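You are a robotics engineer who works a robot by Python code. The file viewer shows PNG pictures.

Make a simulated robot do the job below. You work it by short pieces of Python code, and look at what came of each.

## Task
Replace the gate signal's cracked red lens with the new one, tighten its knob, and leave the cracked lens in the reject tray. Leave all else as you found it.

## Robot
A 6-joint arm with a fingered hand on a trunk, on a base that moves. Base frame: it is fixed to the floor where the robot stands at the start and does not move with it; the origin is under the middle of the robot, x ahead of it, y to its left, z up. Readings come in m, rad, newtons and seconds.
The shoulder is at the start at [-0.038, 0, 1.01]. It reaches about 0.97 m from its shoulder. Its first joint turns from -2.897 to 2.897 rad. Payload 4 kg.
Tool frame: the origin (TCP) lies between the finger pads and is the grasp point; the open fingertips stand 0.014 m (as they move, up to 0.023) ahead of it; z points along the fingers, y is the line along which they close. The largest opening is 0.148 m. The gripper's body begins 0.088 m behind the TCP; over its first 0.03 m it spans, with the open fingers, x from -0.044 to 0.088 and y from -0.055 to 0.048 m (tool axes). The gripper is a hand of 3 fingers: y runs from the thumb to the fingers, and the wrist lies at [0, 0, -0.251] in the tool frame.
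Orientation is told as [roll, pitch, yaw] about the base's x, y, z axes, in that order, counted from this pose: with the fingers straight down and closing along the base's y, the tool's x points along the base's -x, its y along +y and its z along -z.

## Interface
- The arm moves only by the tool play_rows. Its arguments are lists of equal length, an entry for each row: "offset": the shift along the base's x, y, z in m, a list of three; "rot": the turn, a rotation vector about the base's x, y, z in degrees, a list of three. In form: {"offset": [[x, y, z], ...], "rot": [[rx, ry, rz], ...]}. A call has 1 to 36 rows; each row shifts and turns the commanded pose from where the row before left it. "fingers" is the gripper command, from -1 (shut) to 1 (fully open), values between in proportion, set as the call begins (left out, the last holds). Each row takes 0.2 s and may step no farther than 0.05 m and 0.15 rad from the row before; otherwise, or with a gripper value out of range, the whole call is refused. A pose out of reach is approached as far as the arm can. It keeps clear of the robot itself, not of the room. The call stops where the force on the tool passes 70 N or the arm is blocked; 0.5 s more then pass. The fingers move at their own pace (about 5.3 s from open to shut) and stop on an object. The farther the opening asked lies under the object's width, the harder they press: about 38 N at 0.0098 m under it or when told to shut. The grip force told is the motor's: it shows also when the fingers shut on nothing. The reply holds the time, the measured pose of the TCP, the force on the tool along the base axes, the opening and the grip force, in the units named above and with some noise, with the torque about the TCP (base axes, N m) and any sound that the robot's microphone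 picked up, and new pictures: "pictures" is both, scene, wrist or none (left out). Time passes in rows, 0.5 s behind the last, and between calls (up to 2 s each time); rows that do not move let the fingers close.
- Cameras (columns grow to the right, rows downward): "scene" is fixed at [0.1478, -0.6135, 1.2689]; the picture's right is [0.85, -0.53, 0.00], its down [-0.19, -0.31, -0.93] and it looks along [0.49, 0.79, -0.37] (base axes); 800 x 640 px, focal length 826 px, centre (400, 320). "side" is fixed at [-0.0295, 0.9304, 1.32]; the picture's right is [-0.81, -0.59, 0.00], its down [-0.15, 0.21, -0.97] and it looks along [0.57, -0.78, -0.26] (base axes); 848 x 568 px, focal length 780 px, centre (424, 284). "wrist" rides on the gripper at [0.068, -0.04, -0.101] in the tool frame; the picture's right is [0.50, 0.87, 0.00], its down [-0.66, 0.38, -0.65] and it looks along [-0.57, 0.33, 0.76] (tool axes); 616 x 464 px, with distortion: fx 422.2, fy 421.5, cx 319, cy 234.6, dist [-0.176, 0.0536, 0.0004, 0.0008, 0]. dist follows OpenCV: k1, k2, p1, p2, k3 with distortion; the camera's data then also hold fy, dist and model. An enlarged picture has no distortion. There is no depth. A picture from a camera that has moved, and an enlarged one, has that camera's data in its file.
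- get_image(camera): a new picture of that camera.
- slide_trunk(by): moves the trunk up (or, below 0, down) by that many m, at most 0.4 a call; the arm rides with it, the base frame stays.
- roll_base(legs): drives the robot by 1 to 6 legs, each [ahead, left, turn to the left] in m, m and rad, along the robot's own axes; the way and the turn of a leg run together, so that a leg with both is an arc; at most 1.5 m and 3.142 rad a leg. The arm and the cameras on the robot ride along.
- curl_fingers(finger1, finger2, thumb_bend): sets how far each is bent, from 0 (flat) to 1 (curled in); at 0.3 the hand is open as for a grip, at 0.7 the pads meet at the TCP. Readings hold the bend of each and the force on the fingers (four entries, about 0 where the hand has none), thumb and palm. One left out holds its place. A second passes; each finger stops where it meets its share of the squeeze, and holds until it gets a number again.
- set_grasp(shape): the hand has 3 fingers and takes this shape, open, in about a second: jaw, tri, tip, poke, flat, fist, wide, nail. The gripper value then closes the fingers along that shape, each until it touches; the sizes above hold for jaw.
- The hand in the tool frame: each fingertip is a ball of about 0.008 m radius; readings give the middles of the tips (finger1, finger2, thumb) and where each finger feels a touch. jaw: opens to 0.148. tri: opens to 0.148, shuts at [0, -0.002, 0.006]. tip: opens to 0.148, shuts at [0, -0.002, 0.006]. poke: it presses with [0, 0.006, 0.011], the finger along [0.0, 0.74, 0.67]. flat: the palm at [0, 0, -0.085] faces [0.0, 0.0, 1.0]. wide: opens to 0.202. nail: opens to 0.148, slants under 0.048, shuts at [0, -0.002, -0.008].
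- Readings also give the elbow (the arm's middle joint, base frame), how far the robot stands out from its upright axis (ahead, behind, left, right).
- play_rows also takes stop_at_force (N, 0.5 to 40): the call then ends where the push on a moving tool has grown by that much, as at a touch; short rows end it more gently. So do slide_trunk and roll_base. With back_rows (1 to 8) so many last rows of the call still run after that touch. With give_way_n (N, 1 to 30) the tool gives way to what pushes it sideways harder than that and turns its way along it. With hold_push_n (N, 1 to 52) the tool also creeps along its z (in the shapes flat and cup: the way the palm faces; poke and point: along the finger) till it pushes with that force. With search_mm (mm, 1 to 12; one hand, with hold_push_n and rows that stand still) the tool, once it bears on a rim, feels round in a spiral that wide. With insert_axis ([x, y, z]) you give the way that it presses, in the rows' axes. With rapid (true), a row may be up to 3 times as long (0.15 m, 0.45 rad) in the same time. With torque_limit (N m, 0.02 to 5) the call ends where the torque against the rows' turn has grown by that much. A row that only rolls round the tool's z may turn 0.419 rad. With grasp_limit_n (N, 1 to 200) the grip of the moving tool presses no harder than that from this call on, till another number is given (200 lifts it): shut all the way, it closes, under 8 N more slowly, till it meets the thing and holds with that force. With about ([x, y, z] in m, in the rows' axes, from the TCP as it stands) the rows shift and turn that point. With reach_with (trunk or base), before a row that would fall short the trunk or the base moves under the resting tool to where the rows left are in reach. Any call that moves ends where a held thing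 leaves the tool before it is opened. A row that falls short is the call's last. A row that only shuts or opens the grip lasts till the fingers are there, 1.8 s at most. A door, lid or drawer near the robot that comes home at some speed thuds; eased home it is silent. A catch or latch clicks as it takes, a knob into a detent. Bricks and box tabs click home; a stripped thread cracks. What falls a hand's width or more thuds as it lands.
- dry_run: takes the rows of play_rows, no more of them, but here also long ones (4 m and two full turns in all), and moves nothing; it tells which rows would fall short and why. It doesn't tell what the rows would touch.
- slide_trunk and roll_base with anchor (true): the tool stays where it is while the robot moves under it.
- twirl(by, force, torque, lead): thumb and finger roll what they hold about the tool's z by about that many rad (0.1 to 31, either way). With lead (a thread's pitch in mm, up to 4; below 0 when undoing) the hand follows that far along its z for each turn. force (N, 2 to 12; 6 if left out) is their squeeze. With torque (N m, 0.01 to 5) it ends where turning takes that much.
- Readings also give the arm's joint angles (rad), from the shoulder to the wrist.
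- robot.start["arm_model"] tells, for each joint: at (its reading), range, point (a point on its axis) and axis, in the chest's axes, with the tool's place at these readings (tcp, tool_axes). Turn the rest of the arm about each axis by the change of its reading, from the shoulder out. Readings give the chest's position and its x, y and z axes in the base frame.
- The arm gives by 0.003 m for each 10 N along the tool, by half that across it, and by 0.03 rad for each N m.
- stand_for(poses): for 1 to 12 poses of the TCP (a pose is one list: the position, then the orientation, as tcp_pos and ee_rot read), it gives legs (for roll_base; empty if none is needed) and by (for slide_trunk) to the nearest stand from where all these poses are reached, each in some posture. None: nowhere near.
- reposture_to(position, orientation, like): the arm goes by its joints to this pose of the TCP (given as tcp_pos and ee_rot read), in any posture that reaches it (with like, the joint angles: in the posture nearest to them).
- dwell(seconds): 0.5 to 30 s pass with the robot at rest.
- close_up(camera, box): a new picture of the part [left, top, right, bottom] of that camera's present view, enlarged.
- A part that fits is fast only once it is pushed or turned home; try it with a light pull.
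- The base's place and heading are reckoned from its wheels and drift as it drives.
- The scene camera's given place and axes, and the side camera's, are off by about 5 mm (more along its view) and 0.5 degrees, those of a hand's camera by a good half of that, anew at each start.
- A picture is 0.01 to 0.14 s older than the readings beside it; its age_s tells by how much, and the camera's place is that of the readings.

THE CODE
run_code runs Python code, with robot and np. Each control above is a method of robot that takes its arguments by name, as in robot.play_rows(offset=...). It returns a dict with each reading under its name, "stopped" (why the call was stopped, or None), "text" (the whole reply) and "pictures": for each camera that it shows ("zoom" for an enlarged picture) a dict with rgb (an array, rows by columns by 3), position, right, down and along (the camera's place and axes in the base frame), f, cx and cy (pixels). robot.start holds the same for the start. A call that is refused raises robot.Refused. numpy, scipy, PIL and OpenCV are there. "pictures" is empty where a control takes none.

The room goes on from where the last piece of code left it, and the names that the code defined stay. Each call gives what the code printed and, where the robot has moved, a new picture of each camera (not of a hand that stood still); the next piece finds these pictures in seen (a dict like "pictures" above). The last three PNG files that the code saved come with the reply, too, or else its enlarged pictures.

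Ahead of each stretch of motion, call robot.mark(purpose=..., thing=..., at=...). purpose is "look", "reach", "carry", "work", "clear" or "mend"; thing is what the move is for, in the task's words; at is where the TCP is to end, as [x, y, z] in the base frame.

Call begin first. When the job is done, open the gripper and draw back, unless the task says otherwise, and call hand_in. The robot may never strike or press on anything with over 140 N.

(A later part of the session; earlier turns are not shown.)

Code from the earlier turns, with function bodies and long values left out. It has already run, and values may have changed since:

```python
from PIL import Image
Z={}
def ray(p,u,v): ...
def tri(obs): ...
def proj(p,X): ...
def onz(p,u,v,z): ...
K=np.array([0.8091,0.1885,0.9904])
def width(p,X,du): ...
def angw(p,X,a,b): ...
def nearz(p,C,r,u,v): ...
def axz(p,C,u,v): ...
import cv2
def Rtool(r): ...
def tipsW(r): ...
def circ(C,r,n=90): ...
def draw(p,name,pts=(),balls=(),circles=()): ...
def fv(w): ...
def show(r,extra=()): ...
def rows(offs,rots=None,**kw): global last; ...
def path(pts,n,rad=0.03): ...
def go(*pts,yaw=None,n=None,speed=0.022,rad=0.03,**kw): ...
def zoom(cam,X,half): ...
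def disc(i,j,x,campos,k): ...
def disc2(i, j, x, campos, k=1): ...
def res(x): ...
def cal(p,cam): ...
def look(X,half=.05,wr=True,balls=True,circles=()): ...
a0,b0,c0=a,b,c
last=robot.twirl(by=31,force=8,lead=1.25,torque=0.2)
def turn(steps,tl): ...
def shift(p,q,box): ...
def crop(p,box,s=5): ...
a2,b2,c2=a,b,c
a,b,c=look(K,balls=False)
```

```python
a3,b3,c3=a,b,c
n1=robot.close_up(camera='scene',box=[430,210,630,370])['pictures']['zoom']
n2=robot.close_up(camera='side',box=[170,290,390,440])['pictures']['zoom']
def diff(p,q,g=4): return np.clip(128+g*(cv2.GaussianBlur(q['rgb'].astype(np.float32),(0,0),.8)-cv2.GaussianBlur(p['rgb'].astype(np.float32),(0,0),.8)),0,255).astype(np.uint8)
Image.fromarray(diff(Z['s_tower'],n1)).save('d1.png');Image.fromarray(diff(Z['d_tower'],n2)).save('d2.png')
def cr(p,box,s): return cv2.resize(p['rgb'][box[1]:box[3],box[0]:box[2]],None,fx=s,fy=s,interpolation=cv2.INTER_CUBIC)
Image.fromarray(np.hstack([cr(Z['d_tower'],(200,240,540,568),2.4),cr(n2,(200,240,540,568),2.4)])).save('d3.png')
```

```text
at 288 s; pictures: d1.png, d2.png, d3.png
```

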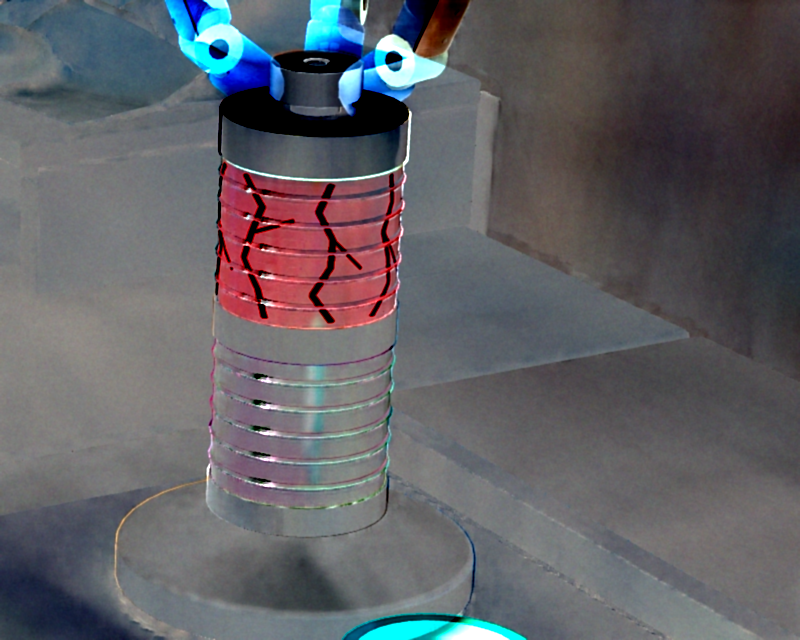

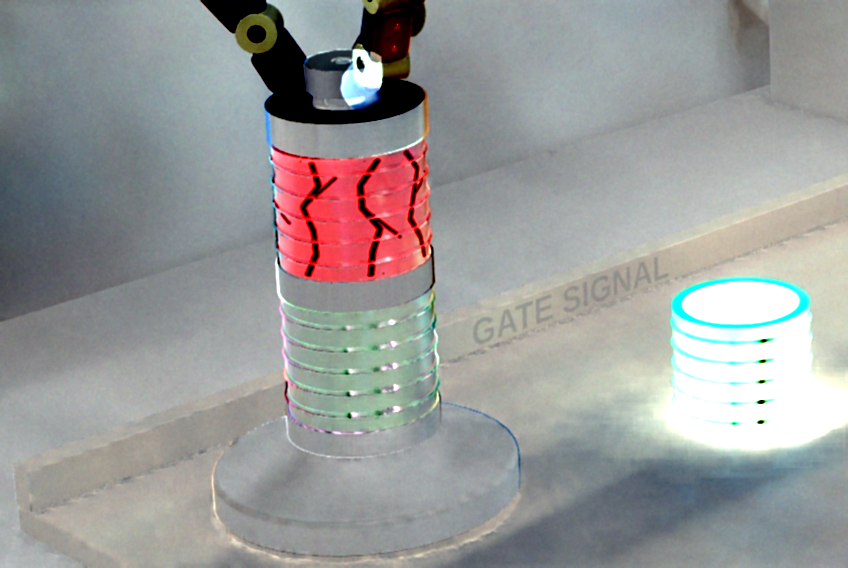

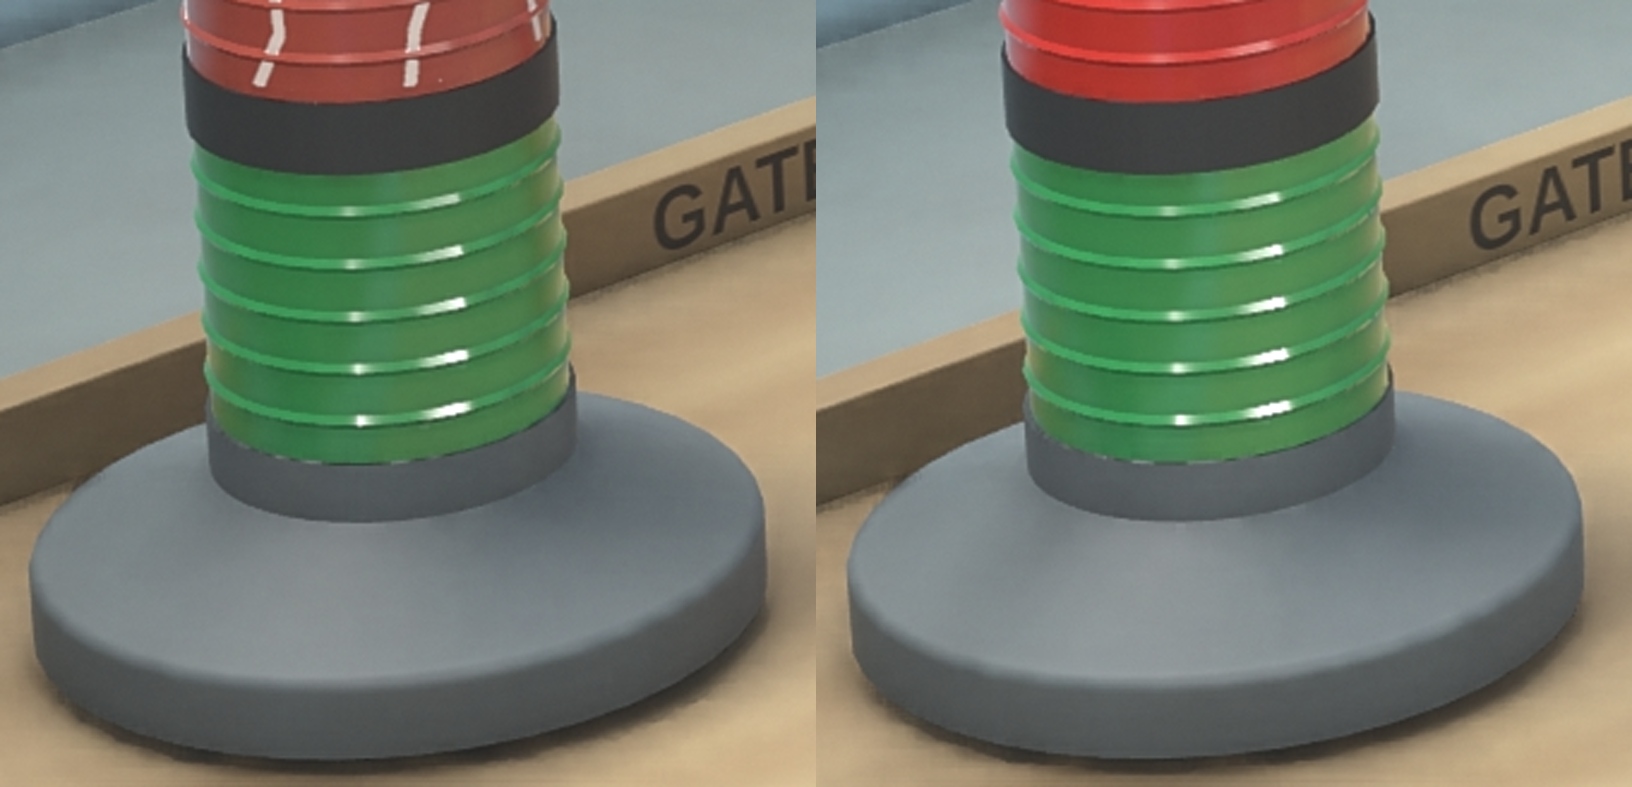

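```python
from scipy.ndimage import map_coordinates, gaussian_filter
def avg(cam,box,n=6):
    ps=[robot.close_up(camera=cam,box=box)['pictures']['zoom'] for _ in range(n)]
    q=dict(ps[0]);q['rgb']=np.mean([p['rgb'].astype(float) for p in ps],axis=0);return q
m1=avg('scene',[430,210,630,370]);m2=avg('side',[170,290,390,440])
def enh(p,box,s=2):
    g=p['rgb'][box[1]:box[3],box[0]:box[2]].astype(float).mean(2)
    e=(gaussian_filter(g,1.5)-gaussian_filter(g,9))/gaussian_filter(g,9)
    return cv2.resize(np.clip(128+e*7000,0,255).astype(np.uint8),None,fx=s,fy=s)
Image.fromarray(np.vstack([np.hstack([enh(Z['s_tower'],(105,440,485,640)),enh(m1,(105,440,485,640))]),np.hstack([enh(Z['d_tower'],(180,368,560,568)),enh(m2,(180,368,560,568))])])).save('e.png')
Image.fromarray(np.vstack([crop(z,(360,318,445,352),10) for z in (a0,a2,a3)])).save('cmp.png')
```

```text
at 288 s; pictures: e.png, cmp.png
```

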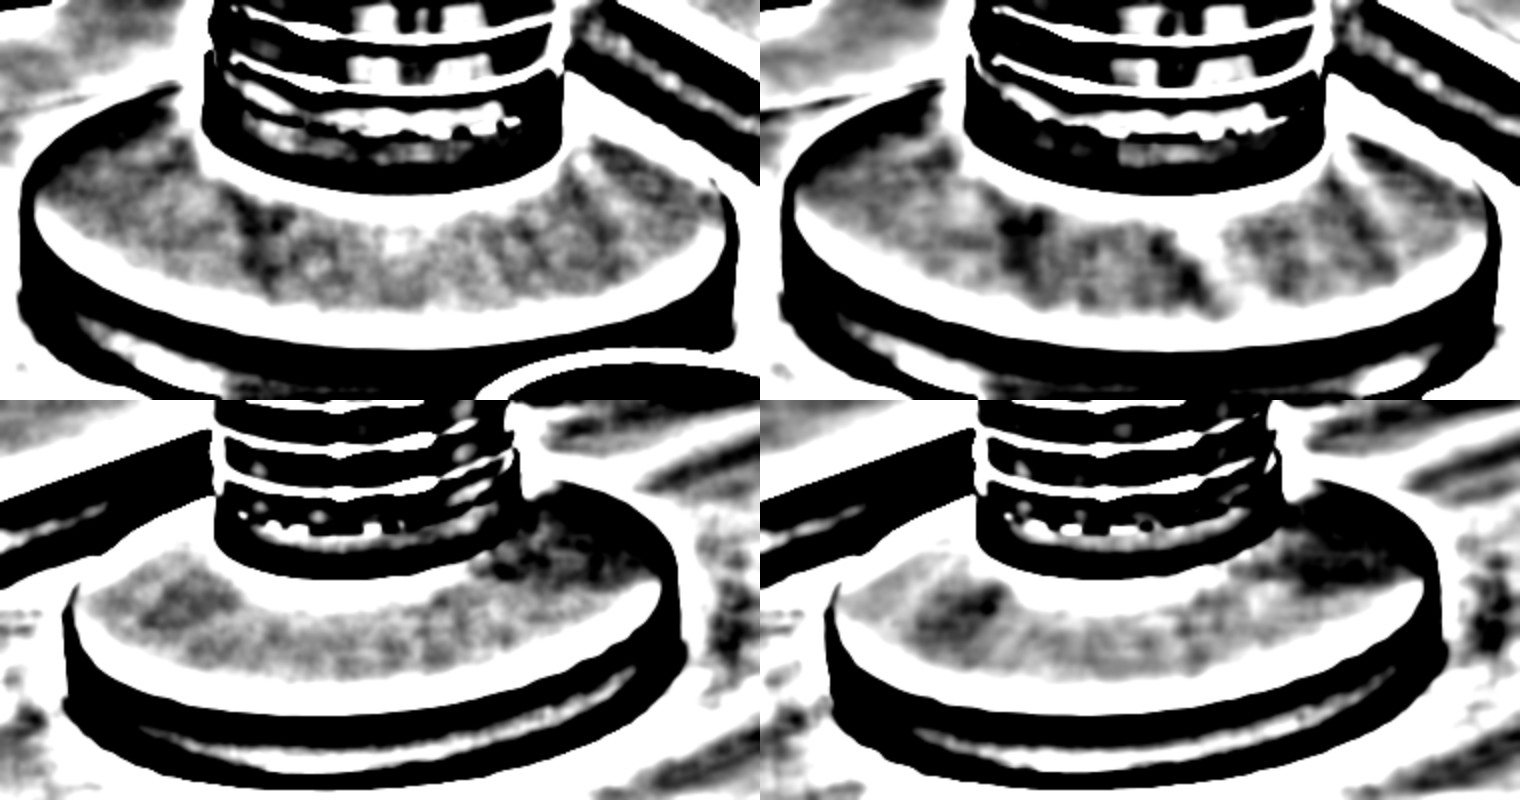

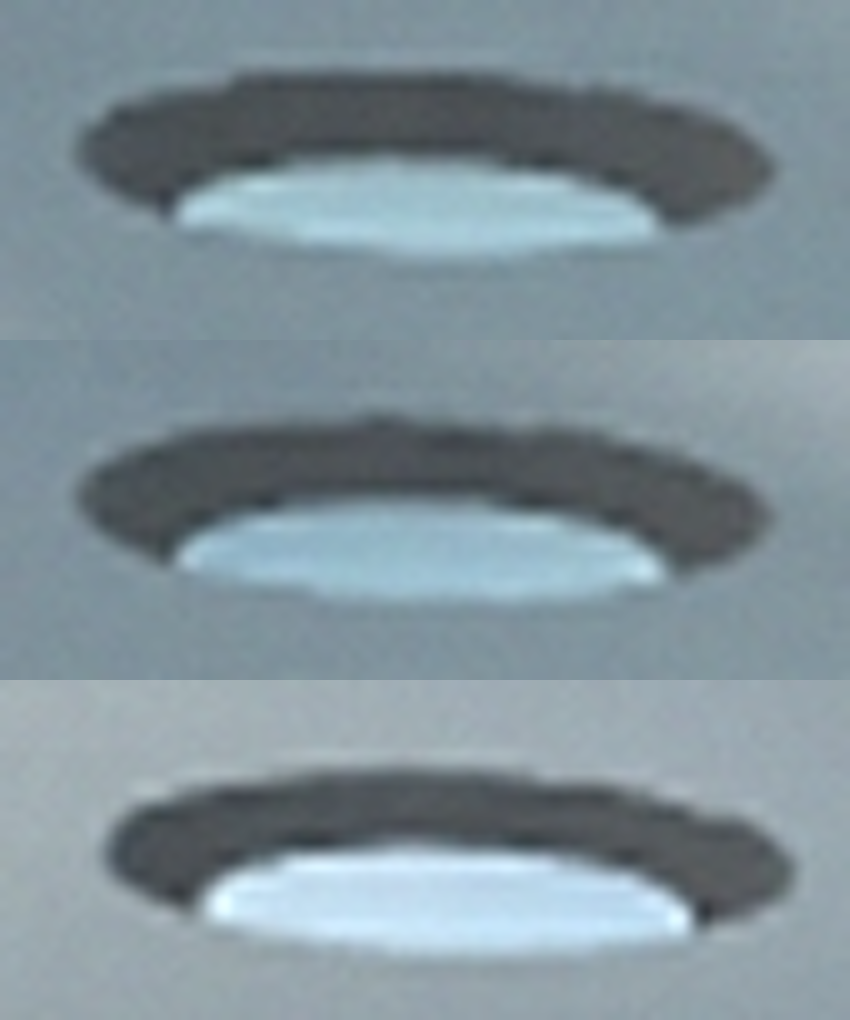

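```python
def edges(z,uc,v0,v1,hw=18):
    g=z['rgb'].astype(float).mean(2);out=[]
    for u in np.arange(uc-hw,uc+hw+.1,1):
        vs=np.arange(v0,v1,.05);pr=map_coordinates(g,[vs,np.full_like(vs,u)],order=3)
        i0=pr.argmin();i1=pr.argmax()
        dark=np.median(pr[pr<pr.min()+6]);br=np.median(pr[pr>pr.max()-10]);top=pr[:40].mean();bot=pr[-40:].mean()
        e0=vs[np.argmax(pr<(top+dark)/2)];e1=vs[i0+np.argmax(pr[i0:]>(dark+br)/2)];e2=vs[i1+np.argmax(pr[i1:]<(br+bot)/2)]
        out.append((e0,e1,e2))
    e=np.mean(out,0);return e,(e[0]+e[2])/2-e[1]
for n,z,uc in (('start',a0,402.3),('a2',a2,402.3),('a3',a3,404.8)):
    e,dv=edges(z,uc,320,350);print(n,e.round(2),round(dv,2),'rad',round(dv/(8.07*.965)/1.25*2*np.pi,2))
# polygon phase of circular edges
def ring(p,cam,C,z,r,span=70,dr=.0012):
    q=cal(p,cam);g=q['rgb'].astype(float)
    c=np.degrees(np.arctan2(q['position'][1]-C[1],q['position'][0]-C[0]))
    th=np.radians(np.arange(c-span,c+span,.25));zs=np.arange(-dr,dr,.00005)
    X=np.stack([np.broadcast_to(C[0]+r*np.cos(th),(len(zs),len(th))),np.broadcast_to(C[1]+r*np.sin(th),(len(zs),len(th))),np.broadcast_to((z+zs)[:,None],(len(zs),len(th)))],-1)
    uv=proj(q,X.reshape(-1,3))
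    im=np.stack([map_coordinates(g[...,k],[uv[:,1],uv[:,0]],order=3,mode='nearest') for k in range(3)],-1).reshape(len(zs),len(th),3)
    return np.degrees(th),zs,im[::-1]
C0=np.array([.8075,.1873])
ims=[]
for cam,p,q in (('scene',Z['s_tower'],m1),('side',Z['d_tower'],m2)):
    col=[]
    for z_,r_,dr in ((.8565,.0295,.003),(.848,.0295,.003),(.838,.030,.003),(.8985,.030,.003)):
        for pp,CC in ((p,C0),(q,C0+[0,-.0005])):
            col.append(ring(pp,cam,CC,z_,r_,dr=dr)[2])
    ims.append(np.vstack(col))
Image.fromarray(np.clip(np.hstack(ims)*1.4,0,255).astype(np.uint8)).save('e.png')
```

```text
start [325.2  334.44 342.32] -0.68 rad -0.44
a2 [326.02 334.56 343.15] 0.03 rad 0.02
a3 [327.23 335.06 344.29] 0.71 rad 0.46
at 288 s; pictures: e.png
```

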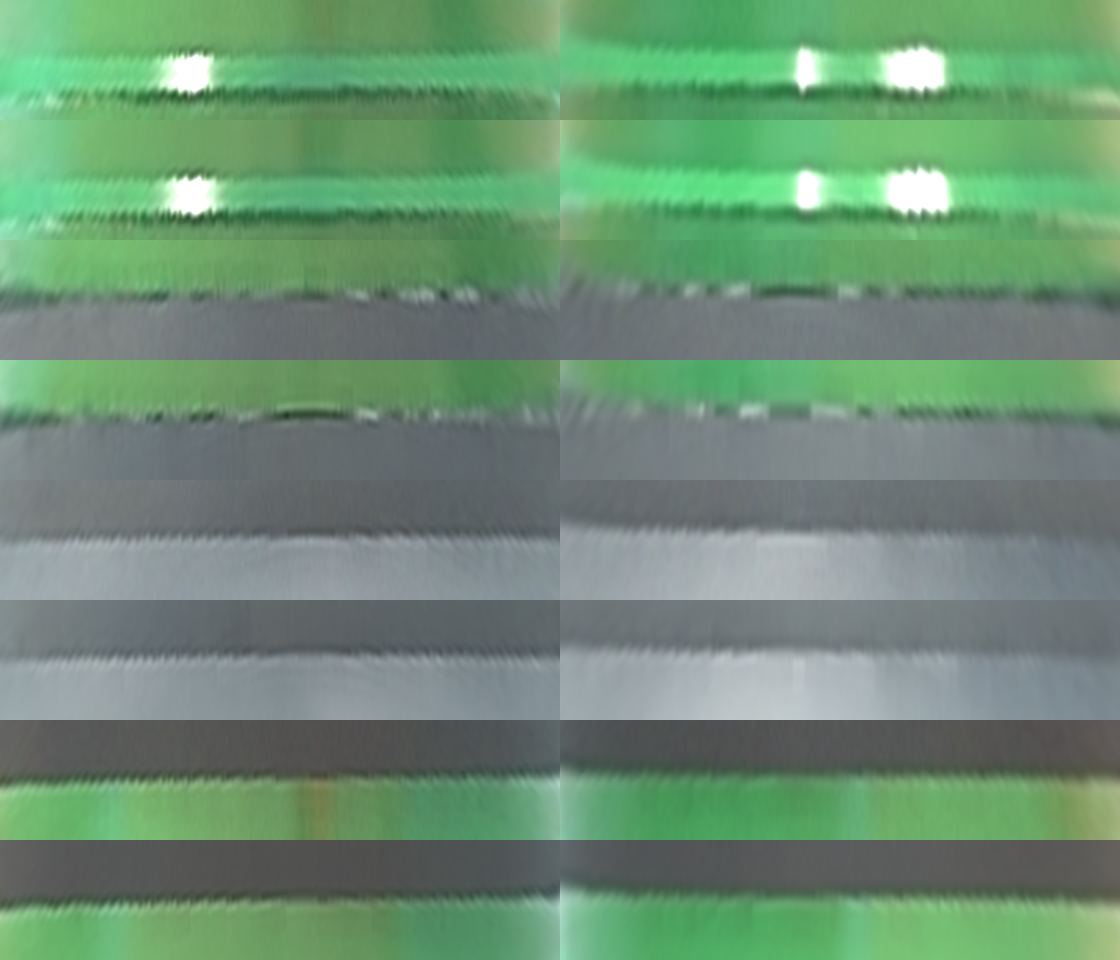

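```python
def radial_edge(p,cam,C,z,r,a0_,a1_,dr=.004,chan=None):
    q=cal(p,cam);g=q['rgb'].astype(float)
    c=np.degrees(np.arctan2(q['position'][1]-C[1],q['position'][0]-C[0]))
    th=np.radians(np.arange(c+a0_,c+a1_,.2));rs=r+np.arange(-dr,dr,.00005)
    X=np.stack([C[0]+np.outer(rs,np.cos(th)),C[1]+np.outer(rs,np.sin(th)),np.full((len(rs),len(th)),z)],-1)
    uv=proj(q,X.reshape(-1,3))
    im=np.stack([map_coordinates(gaussian_filter(g[...,k],.7),[uv[:,1],uv[:,0]],order=3,mode='nearest') for k in range(3)],-1).reshape(len(rs),len(th),3)
    return np.degrees(th),rs,im
col=[]
for cam,p,q in (('scene',Z['s_tower'],m1),('side',Z['d_tower'],m2)):
    for z_ in (.824,.811):
        for pp,CC in ((p,C0),(q,C0+[0,-.0005])):
            col.append(radial_edge(pp,cam,CC,z_,.06,-150,150,dr=.006)[2][::2])
Image.fromarray(np.clip(np.vstack(col)*1.4,0,255).astype(np.uint8)).save('e.png')
```

```text
at 288 s; pictures: e.png
```

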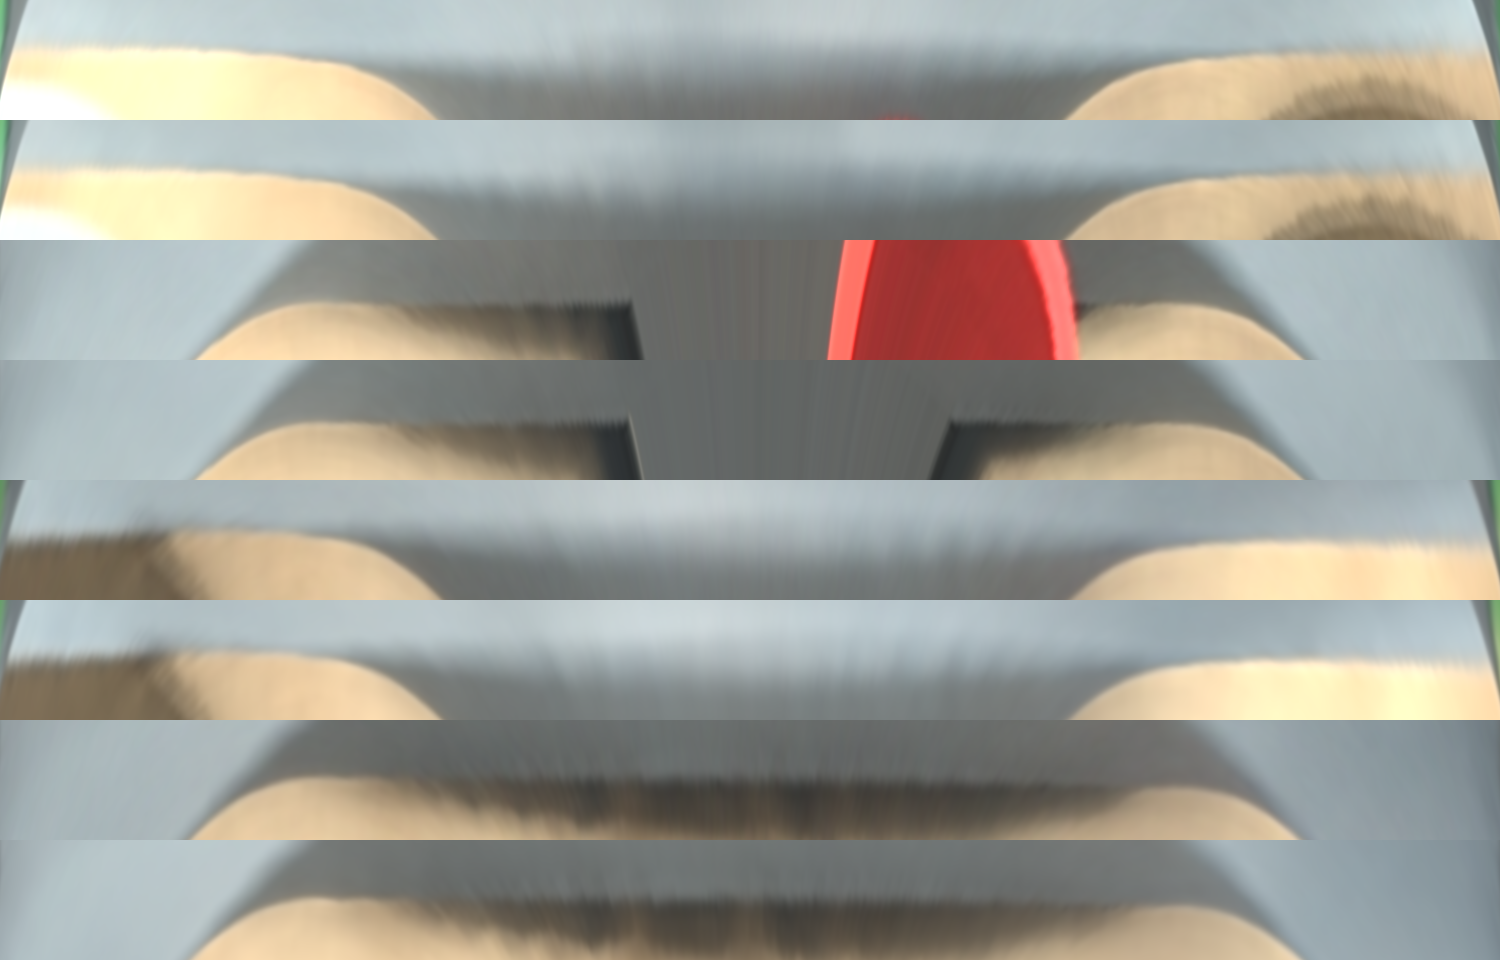

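```python
def edge_r(pp,cam,CC,z_,a0_,a1_):
    th,rs,im=radial_edge(pp,cam,CC,z_,.06,a0_,a1_,dr=.004)
    s=im[...,0]-im[...,2];lo=s[:15].mean(0);hi=s[-40:-25].mean(0)
    f=np.clip((s-lo)/(hi-lo),0,1);e=np.array([rs[np.argmax(f[:,i]>.5)] for i in range(len(th))])
    e=np.array([rs[k-1]+(rs[1]-rs[0])*(.5-f[k-1,i])/(f[k,i]-f[k-1,i]+1e-9) for i,k in enumerate(np.argmax(f>.5,0))])
    return th,e-np.polyval(np.polyfit(th-th.mean(),e,4),th-th.mean())
for nm,ps,CC in (('start',(Z['s_tower'],Z['d_tower']),C0),('now',(m1,m2),C0+[0,-.0005])):
    segs=[edge_r(ps[0],'scene',CC,.824,-143,-95),edge_r(ps[0],'scene',CC,.824,95,140),edge_r(ps[1],'side',CC,.824,95,143)]
    th=np.concatenate([s[0] for s in segs]);e=np.concatenate([s[1] for s in segs])
    sp_={n:np.mean(e*np.exp(-1j*n*np.radians(th))) for n in (24,32,36,40,48,56,64,72,96)}
    print(nm,{n:(round(abs(v)*1e6),round(float(-np.degrees(np.angle(v))/n),2)) for n,v in sp_.items()})
for hf in (.05,.045,.055,.04):
    z=zoom('scene',K,hf);k=z['f']/a3['f']
    uc=(404.8-a3['cx'])*k+z['cx'];v0=(320-a3['cy'])*k+z['cy'];v1=(350-a3['cy'])*k+z['cy']
    e,dv=edges(z,uc,v0,v1,hw=18*k);print(hf,round(dv/k/(8.07*.965)/1.25*2*np.pi,2))
for z in (Z['s_top'],Z['s2']):
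    k=z['f']/a3['f']
    uc=(402.3-a3['cx'])*k+z['cx'];v0=(320-a3['cy'])*k+z['cy'];v1=(350-a3['cy'])*k+z['cy']
    e,dv=edges(z,uc,v0,v1,hw=18*k);print('start',round(dv/k/(8.07*.965)/1.25*2*np.pi,2))
Image.fromarray(np.zeros((8,8,3),np.uint8)).save('none.png')
```

```text
start {24: (5, 3.84), 32: (7, -2.34), 36: (13, 3.77), 40: (25, 3.38), 48: (9, -3.32), 56: (4, 2.76), 64: (5, 2.51), 72: (6, 1.22), 96: (3, -1.03)}
now {24: (3, 7.26), 32: (13, -3.94), 36: (15, 4.43), 40: (27, 2.93), 48: (2, -3.18), 56: (6, -1.69), 64: (1, -2.51), 72: (1, 1.32), 96: (1, -0.17)}
0.05 0.45
0.045 0.43
0.055 0.48
0.04 0.39
start -0.3
start -0.43
at 288 s; pictures: none.png
```

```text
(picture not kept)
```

```python
st=[.028]*8
rows([[.0003/8,-.0002/8,-s/(2*np.pi)*.00125] for s in st],[[0,0,-np.degrees(s)] for s in st],torque_limit=0.15)
a,b,c=look(K,balls=False);a4,b4,c4=a,b,c
print(shift(a3,a4,(360,318,450,352)))
uc=404.8+shift(a3,a4,(360,318,450,352))[1][0]
for hf in (.05,.045,.055,.04):
    z=zoom('scene',K,hf);k=z['f']/a3['f']
    e,dv=edges(z,(uc-a3['cx'])*k+z['cx'],(320-a3['cy'])*k+z['cy'],(352-a3['cy'])*k+z['cy'],hw=18*k);print(hf,round(dv/k/(8.07*.965)/1.25*2*np.pi,2))
m3=avg('scene',[430,210,630,370],3);m4=avg('side',[170,290,390,440],3)
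for nm,ps,CC in (('now',(m3,m4),C0+[0,-.0008]),):
    segs=[edge_r(ps[0],'scene',CC,.824,-143,-95),edge_r(ps[0],'scene',CC,.824,95,140),edge_r(ps[1],'side',CC,.824,95,143)]
    th=np.concatenate([s[0] for s in segs]);e=np.concatenate([s[1] for s in segs])
    sp_={n:np.mean(e*np.exp(-1j*n*np.radians(th))) for n in (36,40,48)}
    print(nm,{n:(round(abs(v)*1e6),round(float(-np.degrees(np.angle(v))/n),2)) for n,v in sp_.items()})
```

```text
t: 290.3 | tcp_pos: [0.8053, 0.1856, 0.9916] | ee_rot: [0.005, -0.002, 2.056] | wrist_force: [-2.0, -1.2, 0.1] | ft_torque: [-0.03, 0.06, 0.23] | gripper_width: 0.0281 | gripper_force: 21.4 | bend: [0.65, 0.64, 0.63] | finger forces: [17.0, 20.9, 0.1, 0.1, 14.6, 0.0] | fingertips: [[0.0157, 0.0087, 0.0042], [-0.0171, 0.0113, 0.0049], [0.0005, -0.0191, 0.004]] | touch: [[0.011, 0.0083, 0.0041], [-0.013, 0.0086, 0.0051], [-0.0005, -0.0138, 0.0039]] | joint angles: [-0.065, 0.628, 0.0, 1.21, -0.01, 1.162, 2.724] | joints allow a turn about the tool's z of: [0.175, -5.76]
(0.98, array([-16.316252 ,   1.9091861], dtype=float32))
0.05 0.56
0.045 0.51
0.055 0.67
0.04 0.47
now {36: (20, -2.04), 40: (8, -1.9), 48: (5, -1.32)}
at 290 s; pictures: scene, wrist, side, a.png, b.png, c.png
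```

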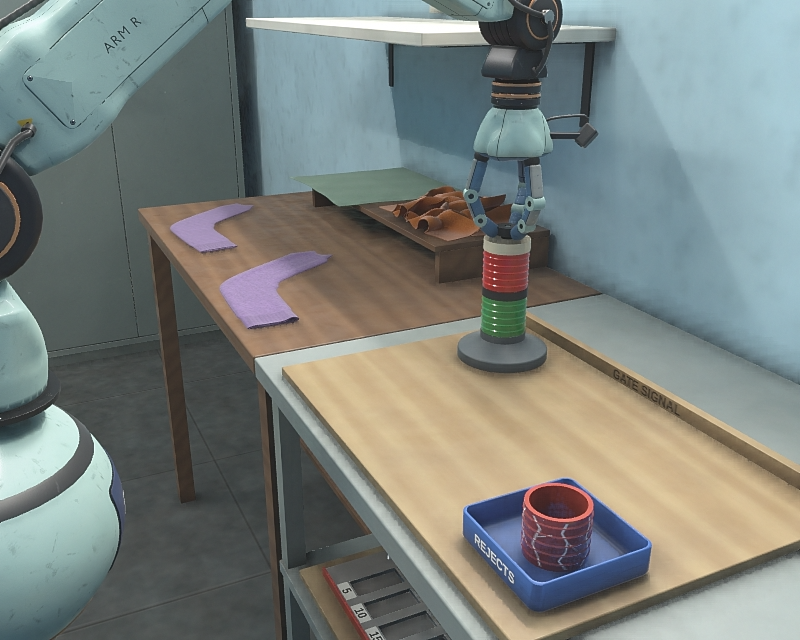

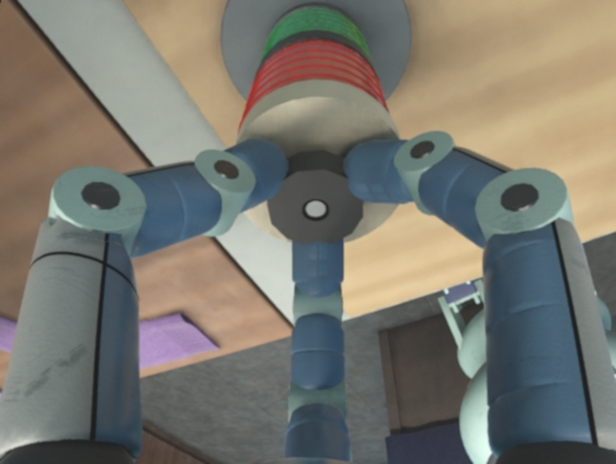

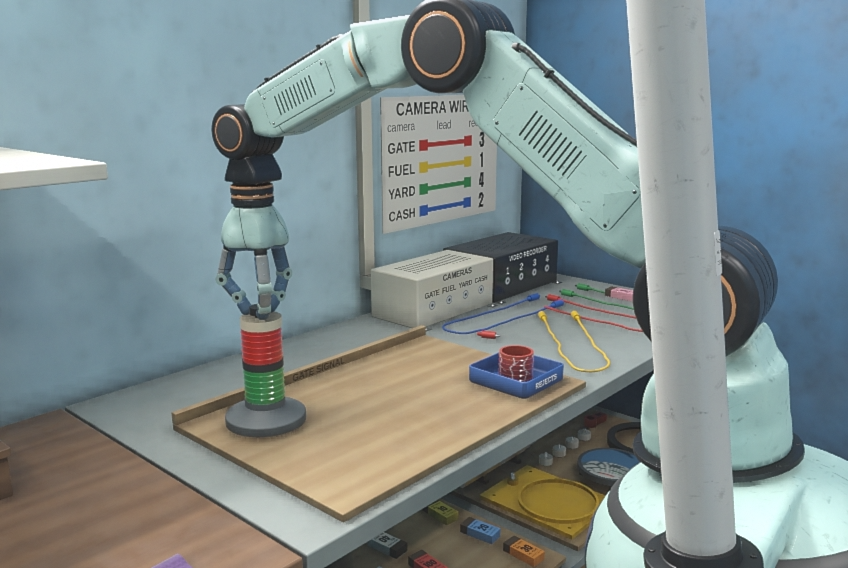

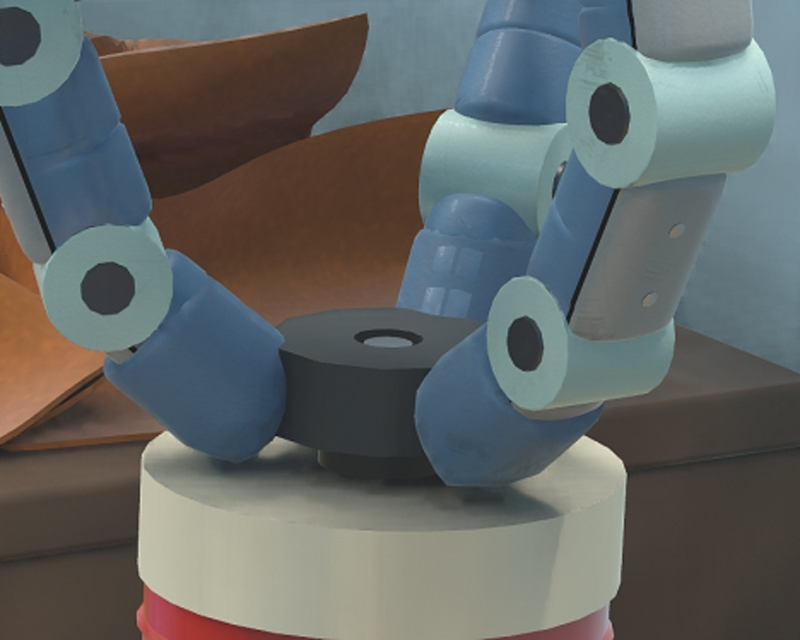

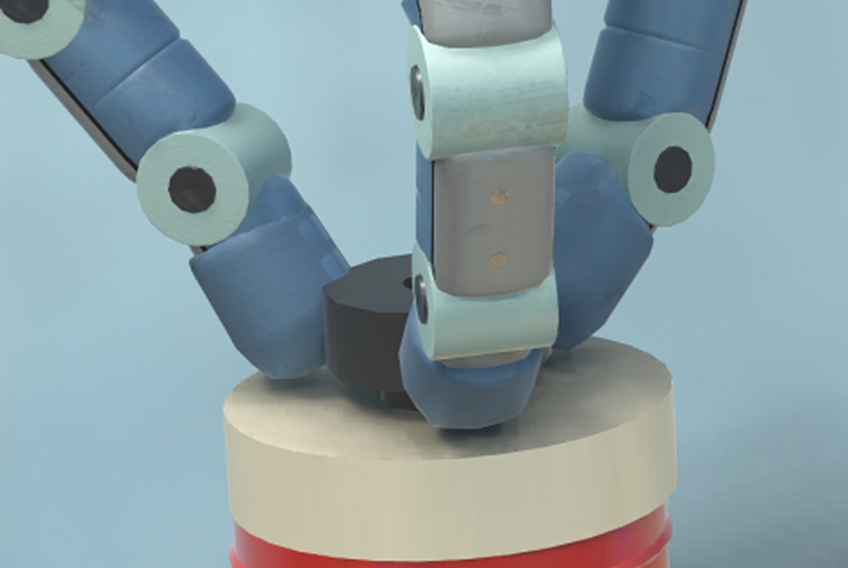

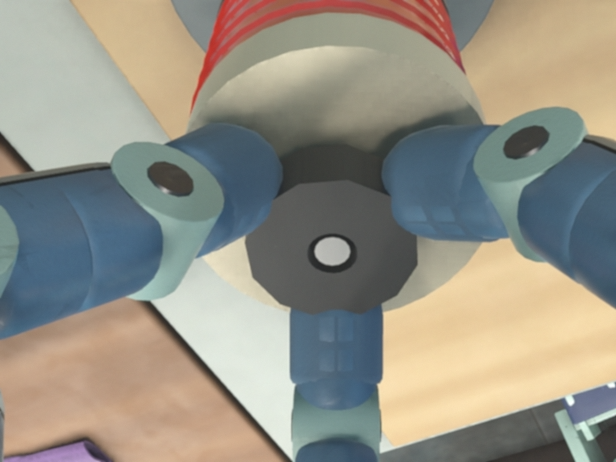

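```python
robot.mark(purpose='clear',thing='knob of the gate signal',at=[0.64,0.17,1.11])
rows([[0,0,0]],fingers=fv(0.040))
p=np.array(last['tcp_pos'])
go([p[0],p[1],1.08],[0.64,0.17,1.11],n=19,rad=0.05,fingers=1.0)
f1=robot.close_up(camera='scene',box=[405,210,615,378])['pictures']['zoom']
f2=robot.close_up(camera='side',box=[170,290,390,440])['pictures']['zoom']
f3=robot.close_up(camera='scene',box=[450,455,660,623])['pictures']['zoom']
```

```text
t: 291.5 | tcp_pos: [0.8056, 0.1878, 0.9951] | ee_rot: [0.003, -0.003, 2.049] | wrist_force: [0.1, -0.2, -0.1] | mean force: [-0.32, -0.19, -2.36] | ft_torque: [0.01, -0.02, -0.01] | gripper_width: 0.039 | gripper_force: 0.0 | bend: [0.6, 0.6, 0.59] | finger forces: [0.0, 0.1, 0.0, 0.0, 0.0, 0.0] | fingertips: [[0.0235, 0.0133, 0.0049], [-0.0234, 0.014, 0.0057], [0.0, -0.0271, 0.0067]] | joint angles: [-0.065, 0.627, 0.0, 1.208, -0.01, 1.164, 2.731] | joints allow a turn about the tool's z of: [0.175, -5.76]
t: 295.6 | tcp_pos: [0.6398, 0.1702, 1.1105] | ee_rot: [0.001, -0.003, 2.049] | wrist_force: [-0.3, 0.0, -0.6] | ft_torque: [0.03, 0.02, 0.01] | gripper_width: 0.1473 | gripper_force: 0.0 | bend: [0.3, 0.3, 0.3] | finger forces: [0.0, 0.0, 0.1, 0.0, 0.0, 0.0] | fingertips: [[0.0706, 0.0407, 0.0057], [-0.0711, 0.0409, 0.0061], [-0.0003, -0.0824, 0.0061]] | joint angles: [-0.052, 0.084, 0.0, 1.751, -0.009, 1.162, 2.717] | joints allow a turn about the tool's z of: [0.175, -5.585]
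at 296 s; pictures: scene, wrist, side, 258_zoom.png, 259_zoom.png, 260_zoom.png
```

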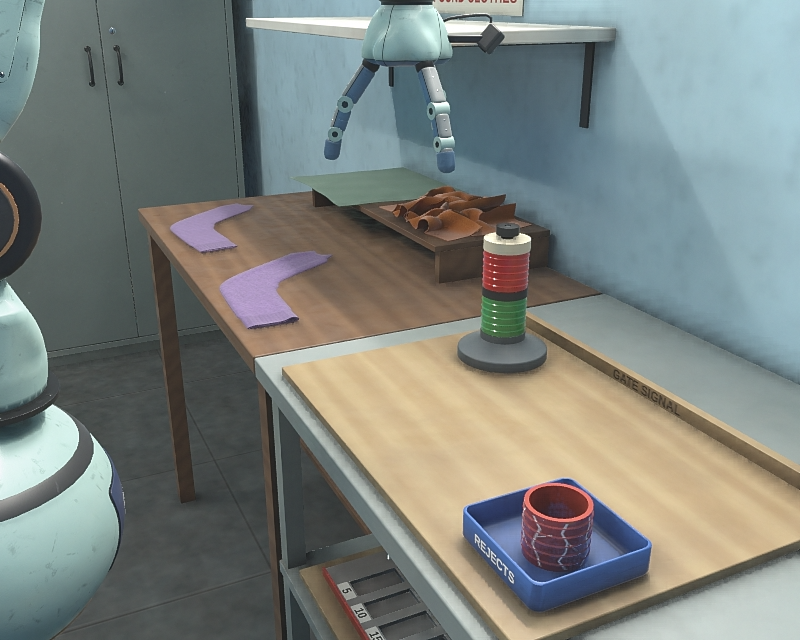

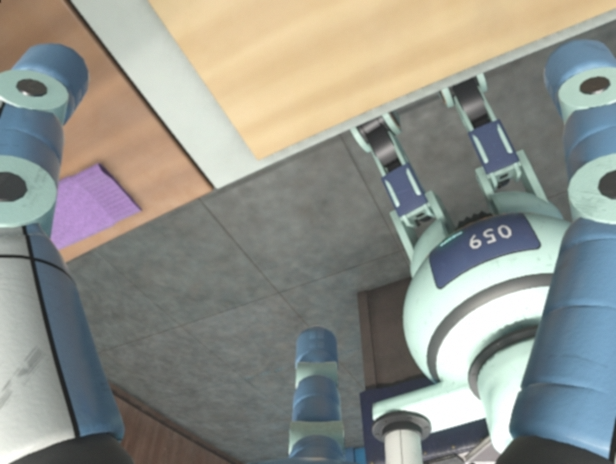

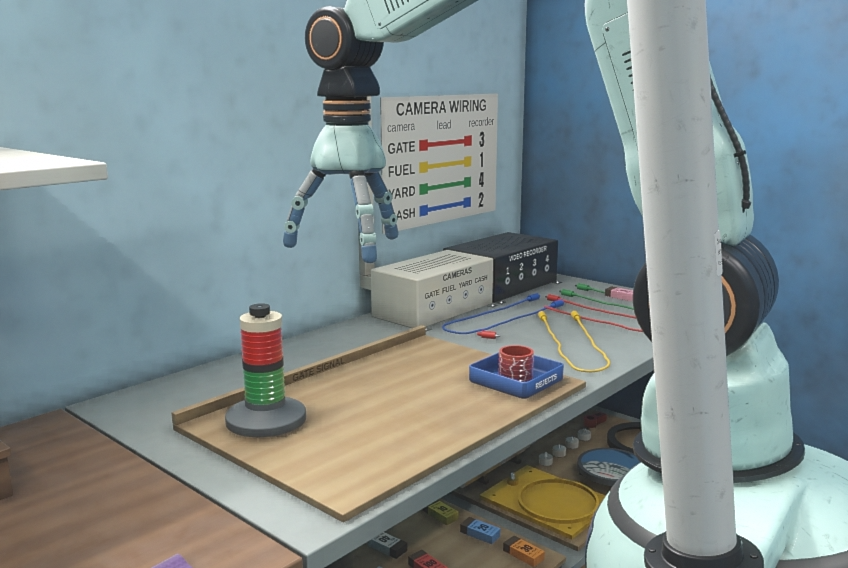

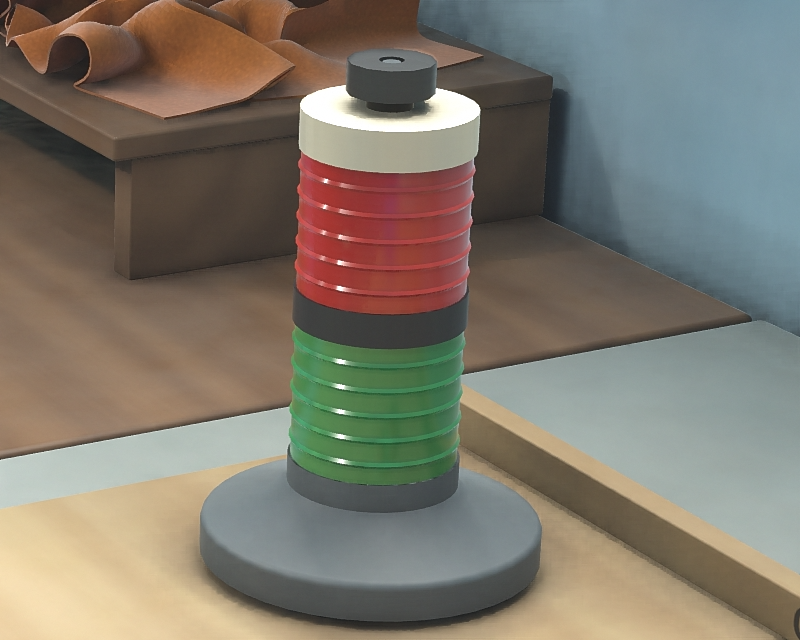

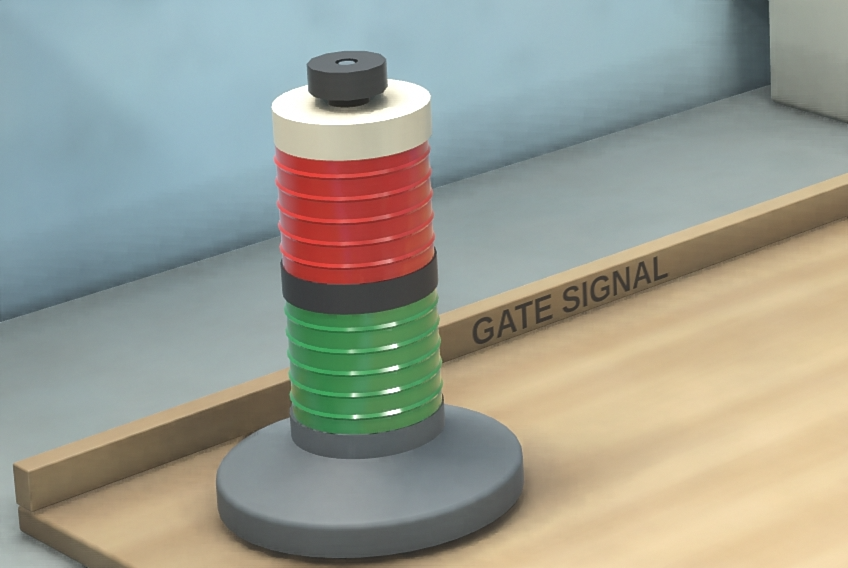

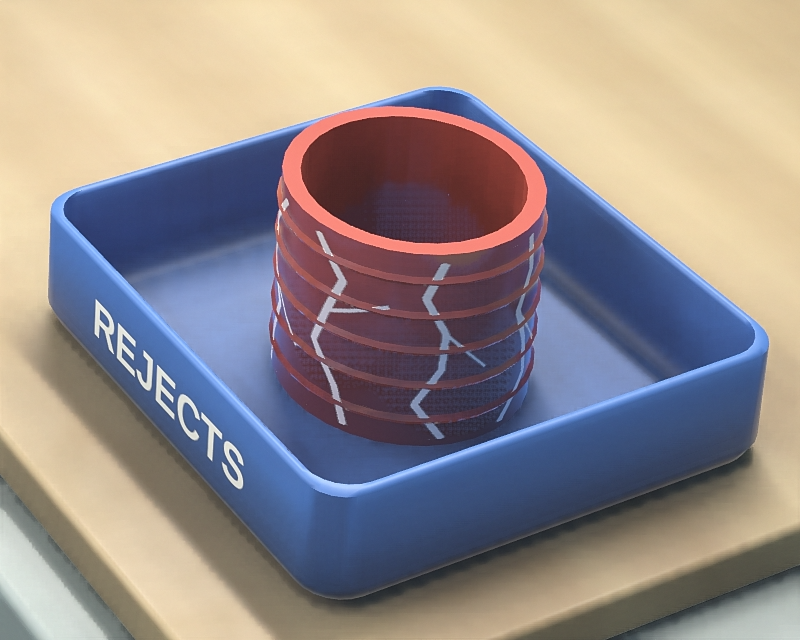

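```python
for hf in (.05,.045,.04):
    z=zoom('scene',K,hf);k=z['f']/a3['f']
    e,dv=edges(z,(uc-a3['cx'])*k+z['cx'],(320-a3['cy'])*k+z['cy'],(352-a3['cy'])*k+z['cy'],hw=18*k);print(hf,round(dv/k/(8.07*.965)/1.25*2*np.pi,2))
print(tri([(cal(f1,'scene'),392,60),(cal(f2,'side'),347,62)])[0])
```

```text
0.05 0.46
0.045 0.09
0.04 0.34
[0.80482113 0.18709544 0.99069604]
at 296 s; pictures: 262_zoom.png, 263_zoom.png, 264_zoom.png
```

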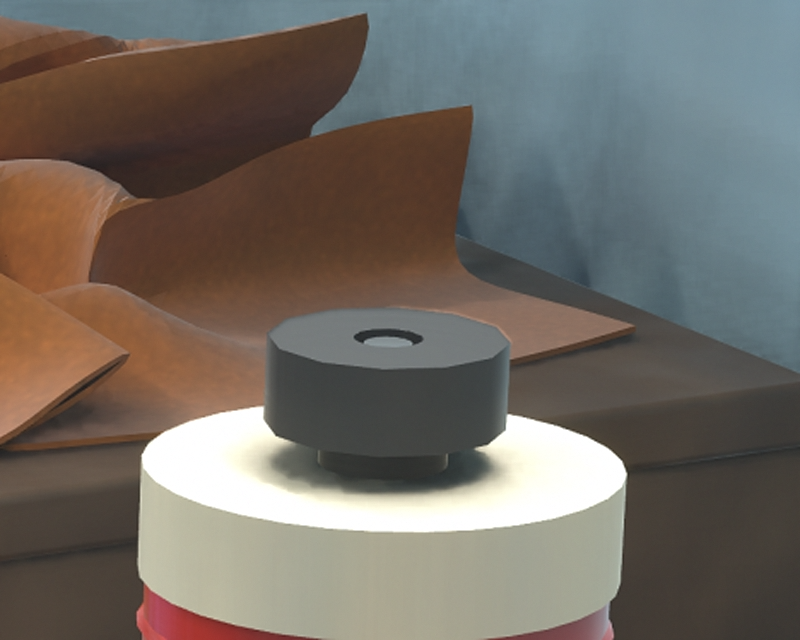

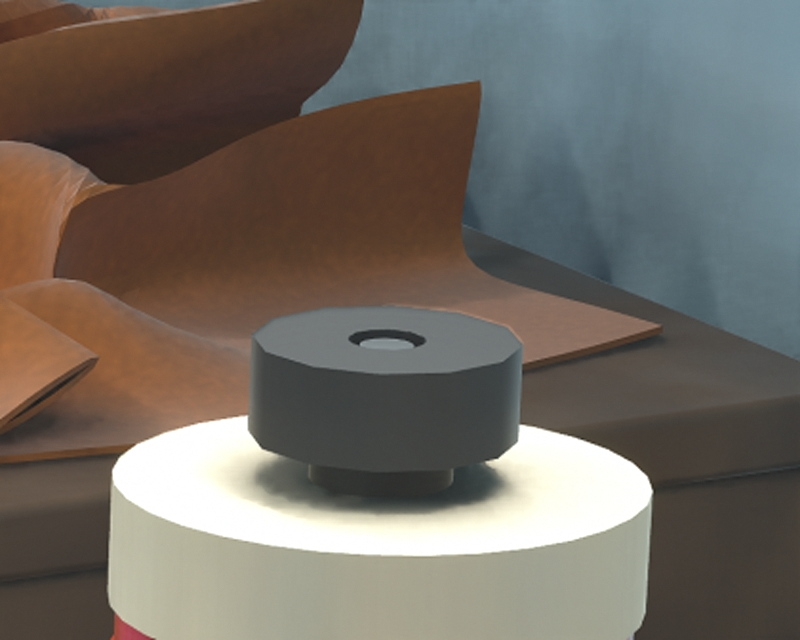

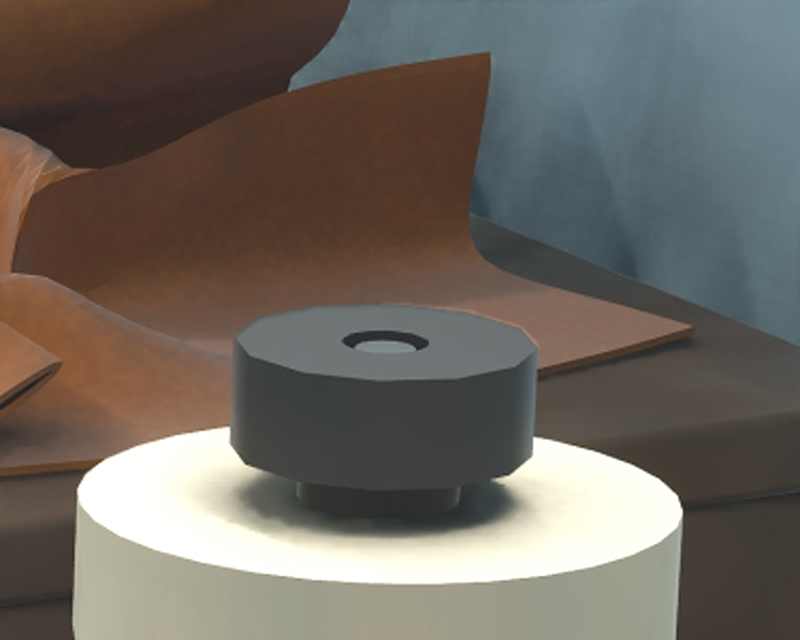

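Request:
hand_in()

```text
Handed in.
```

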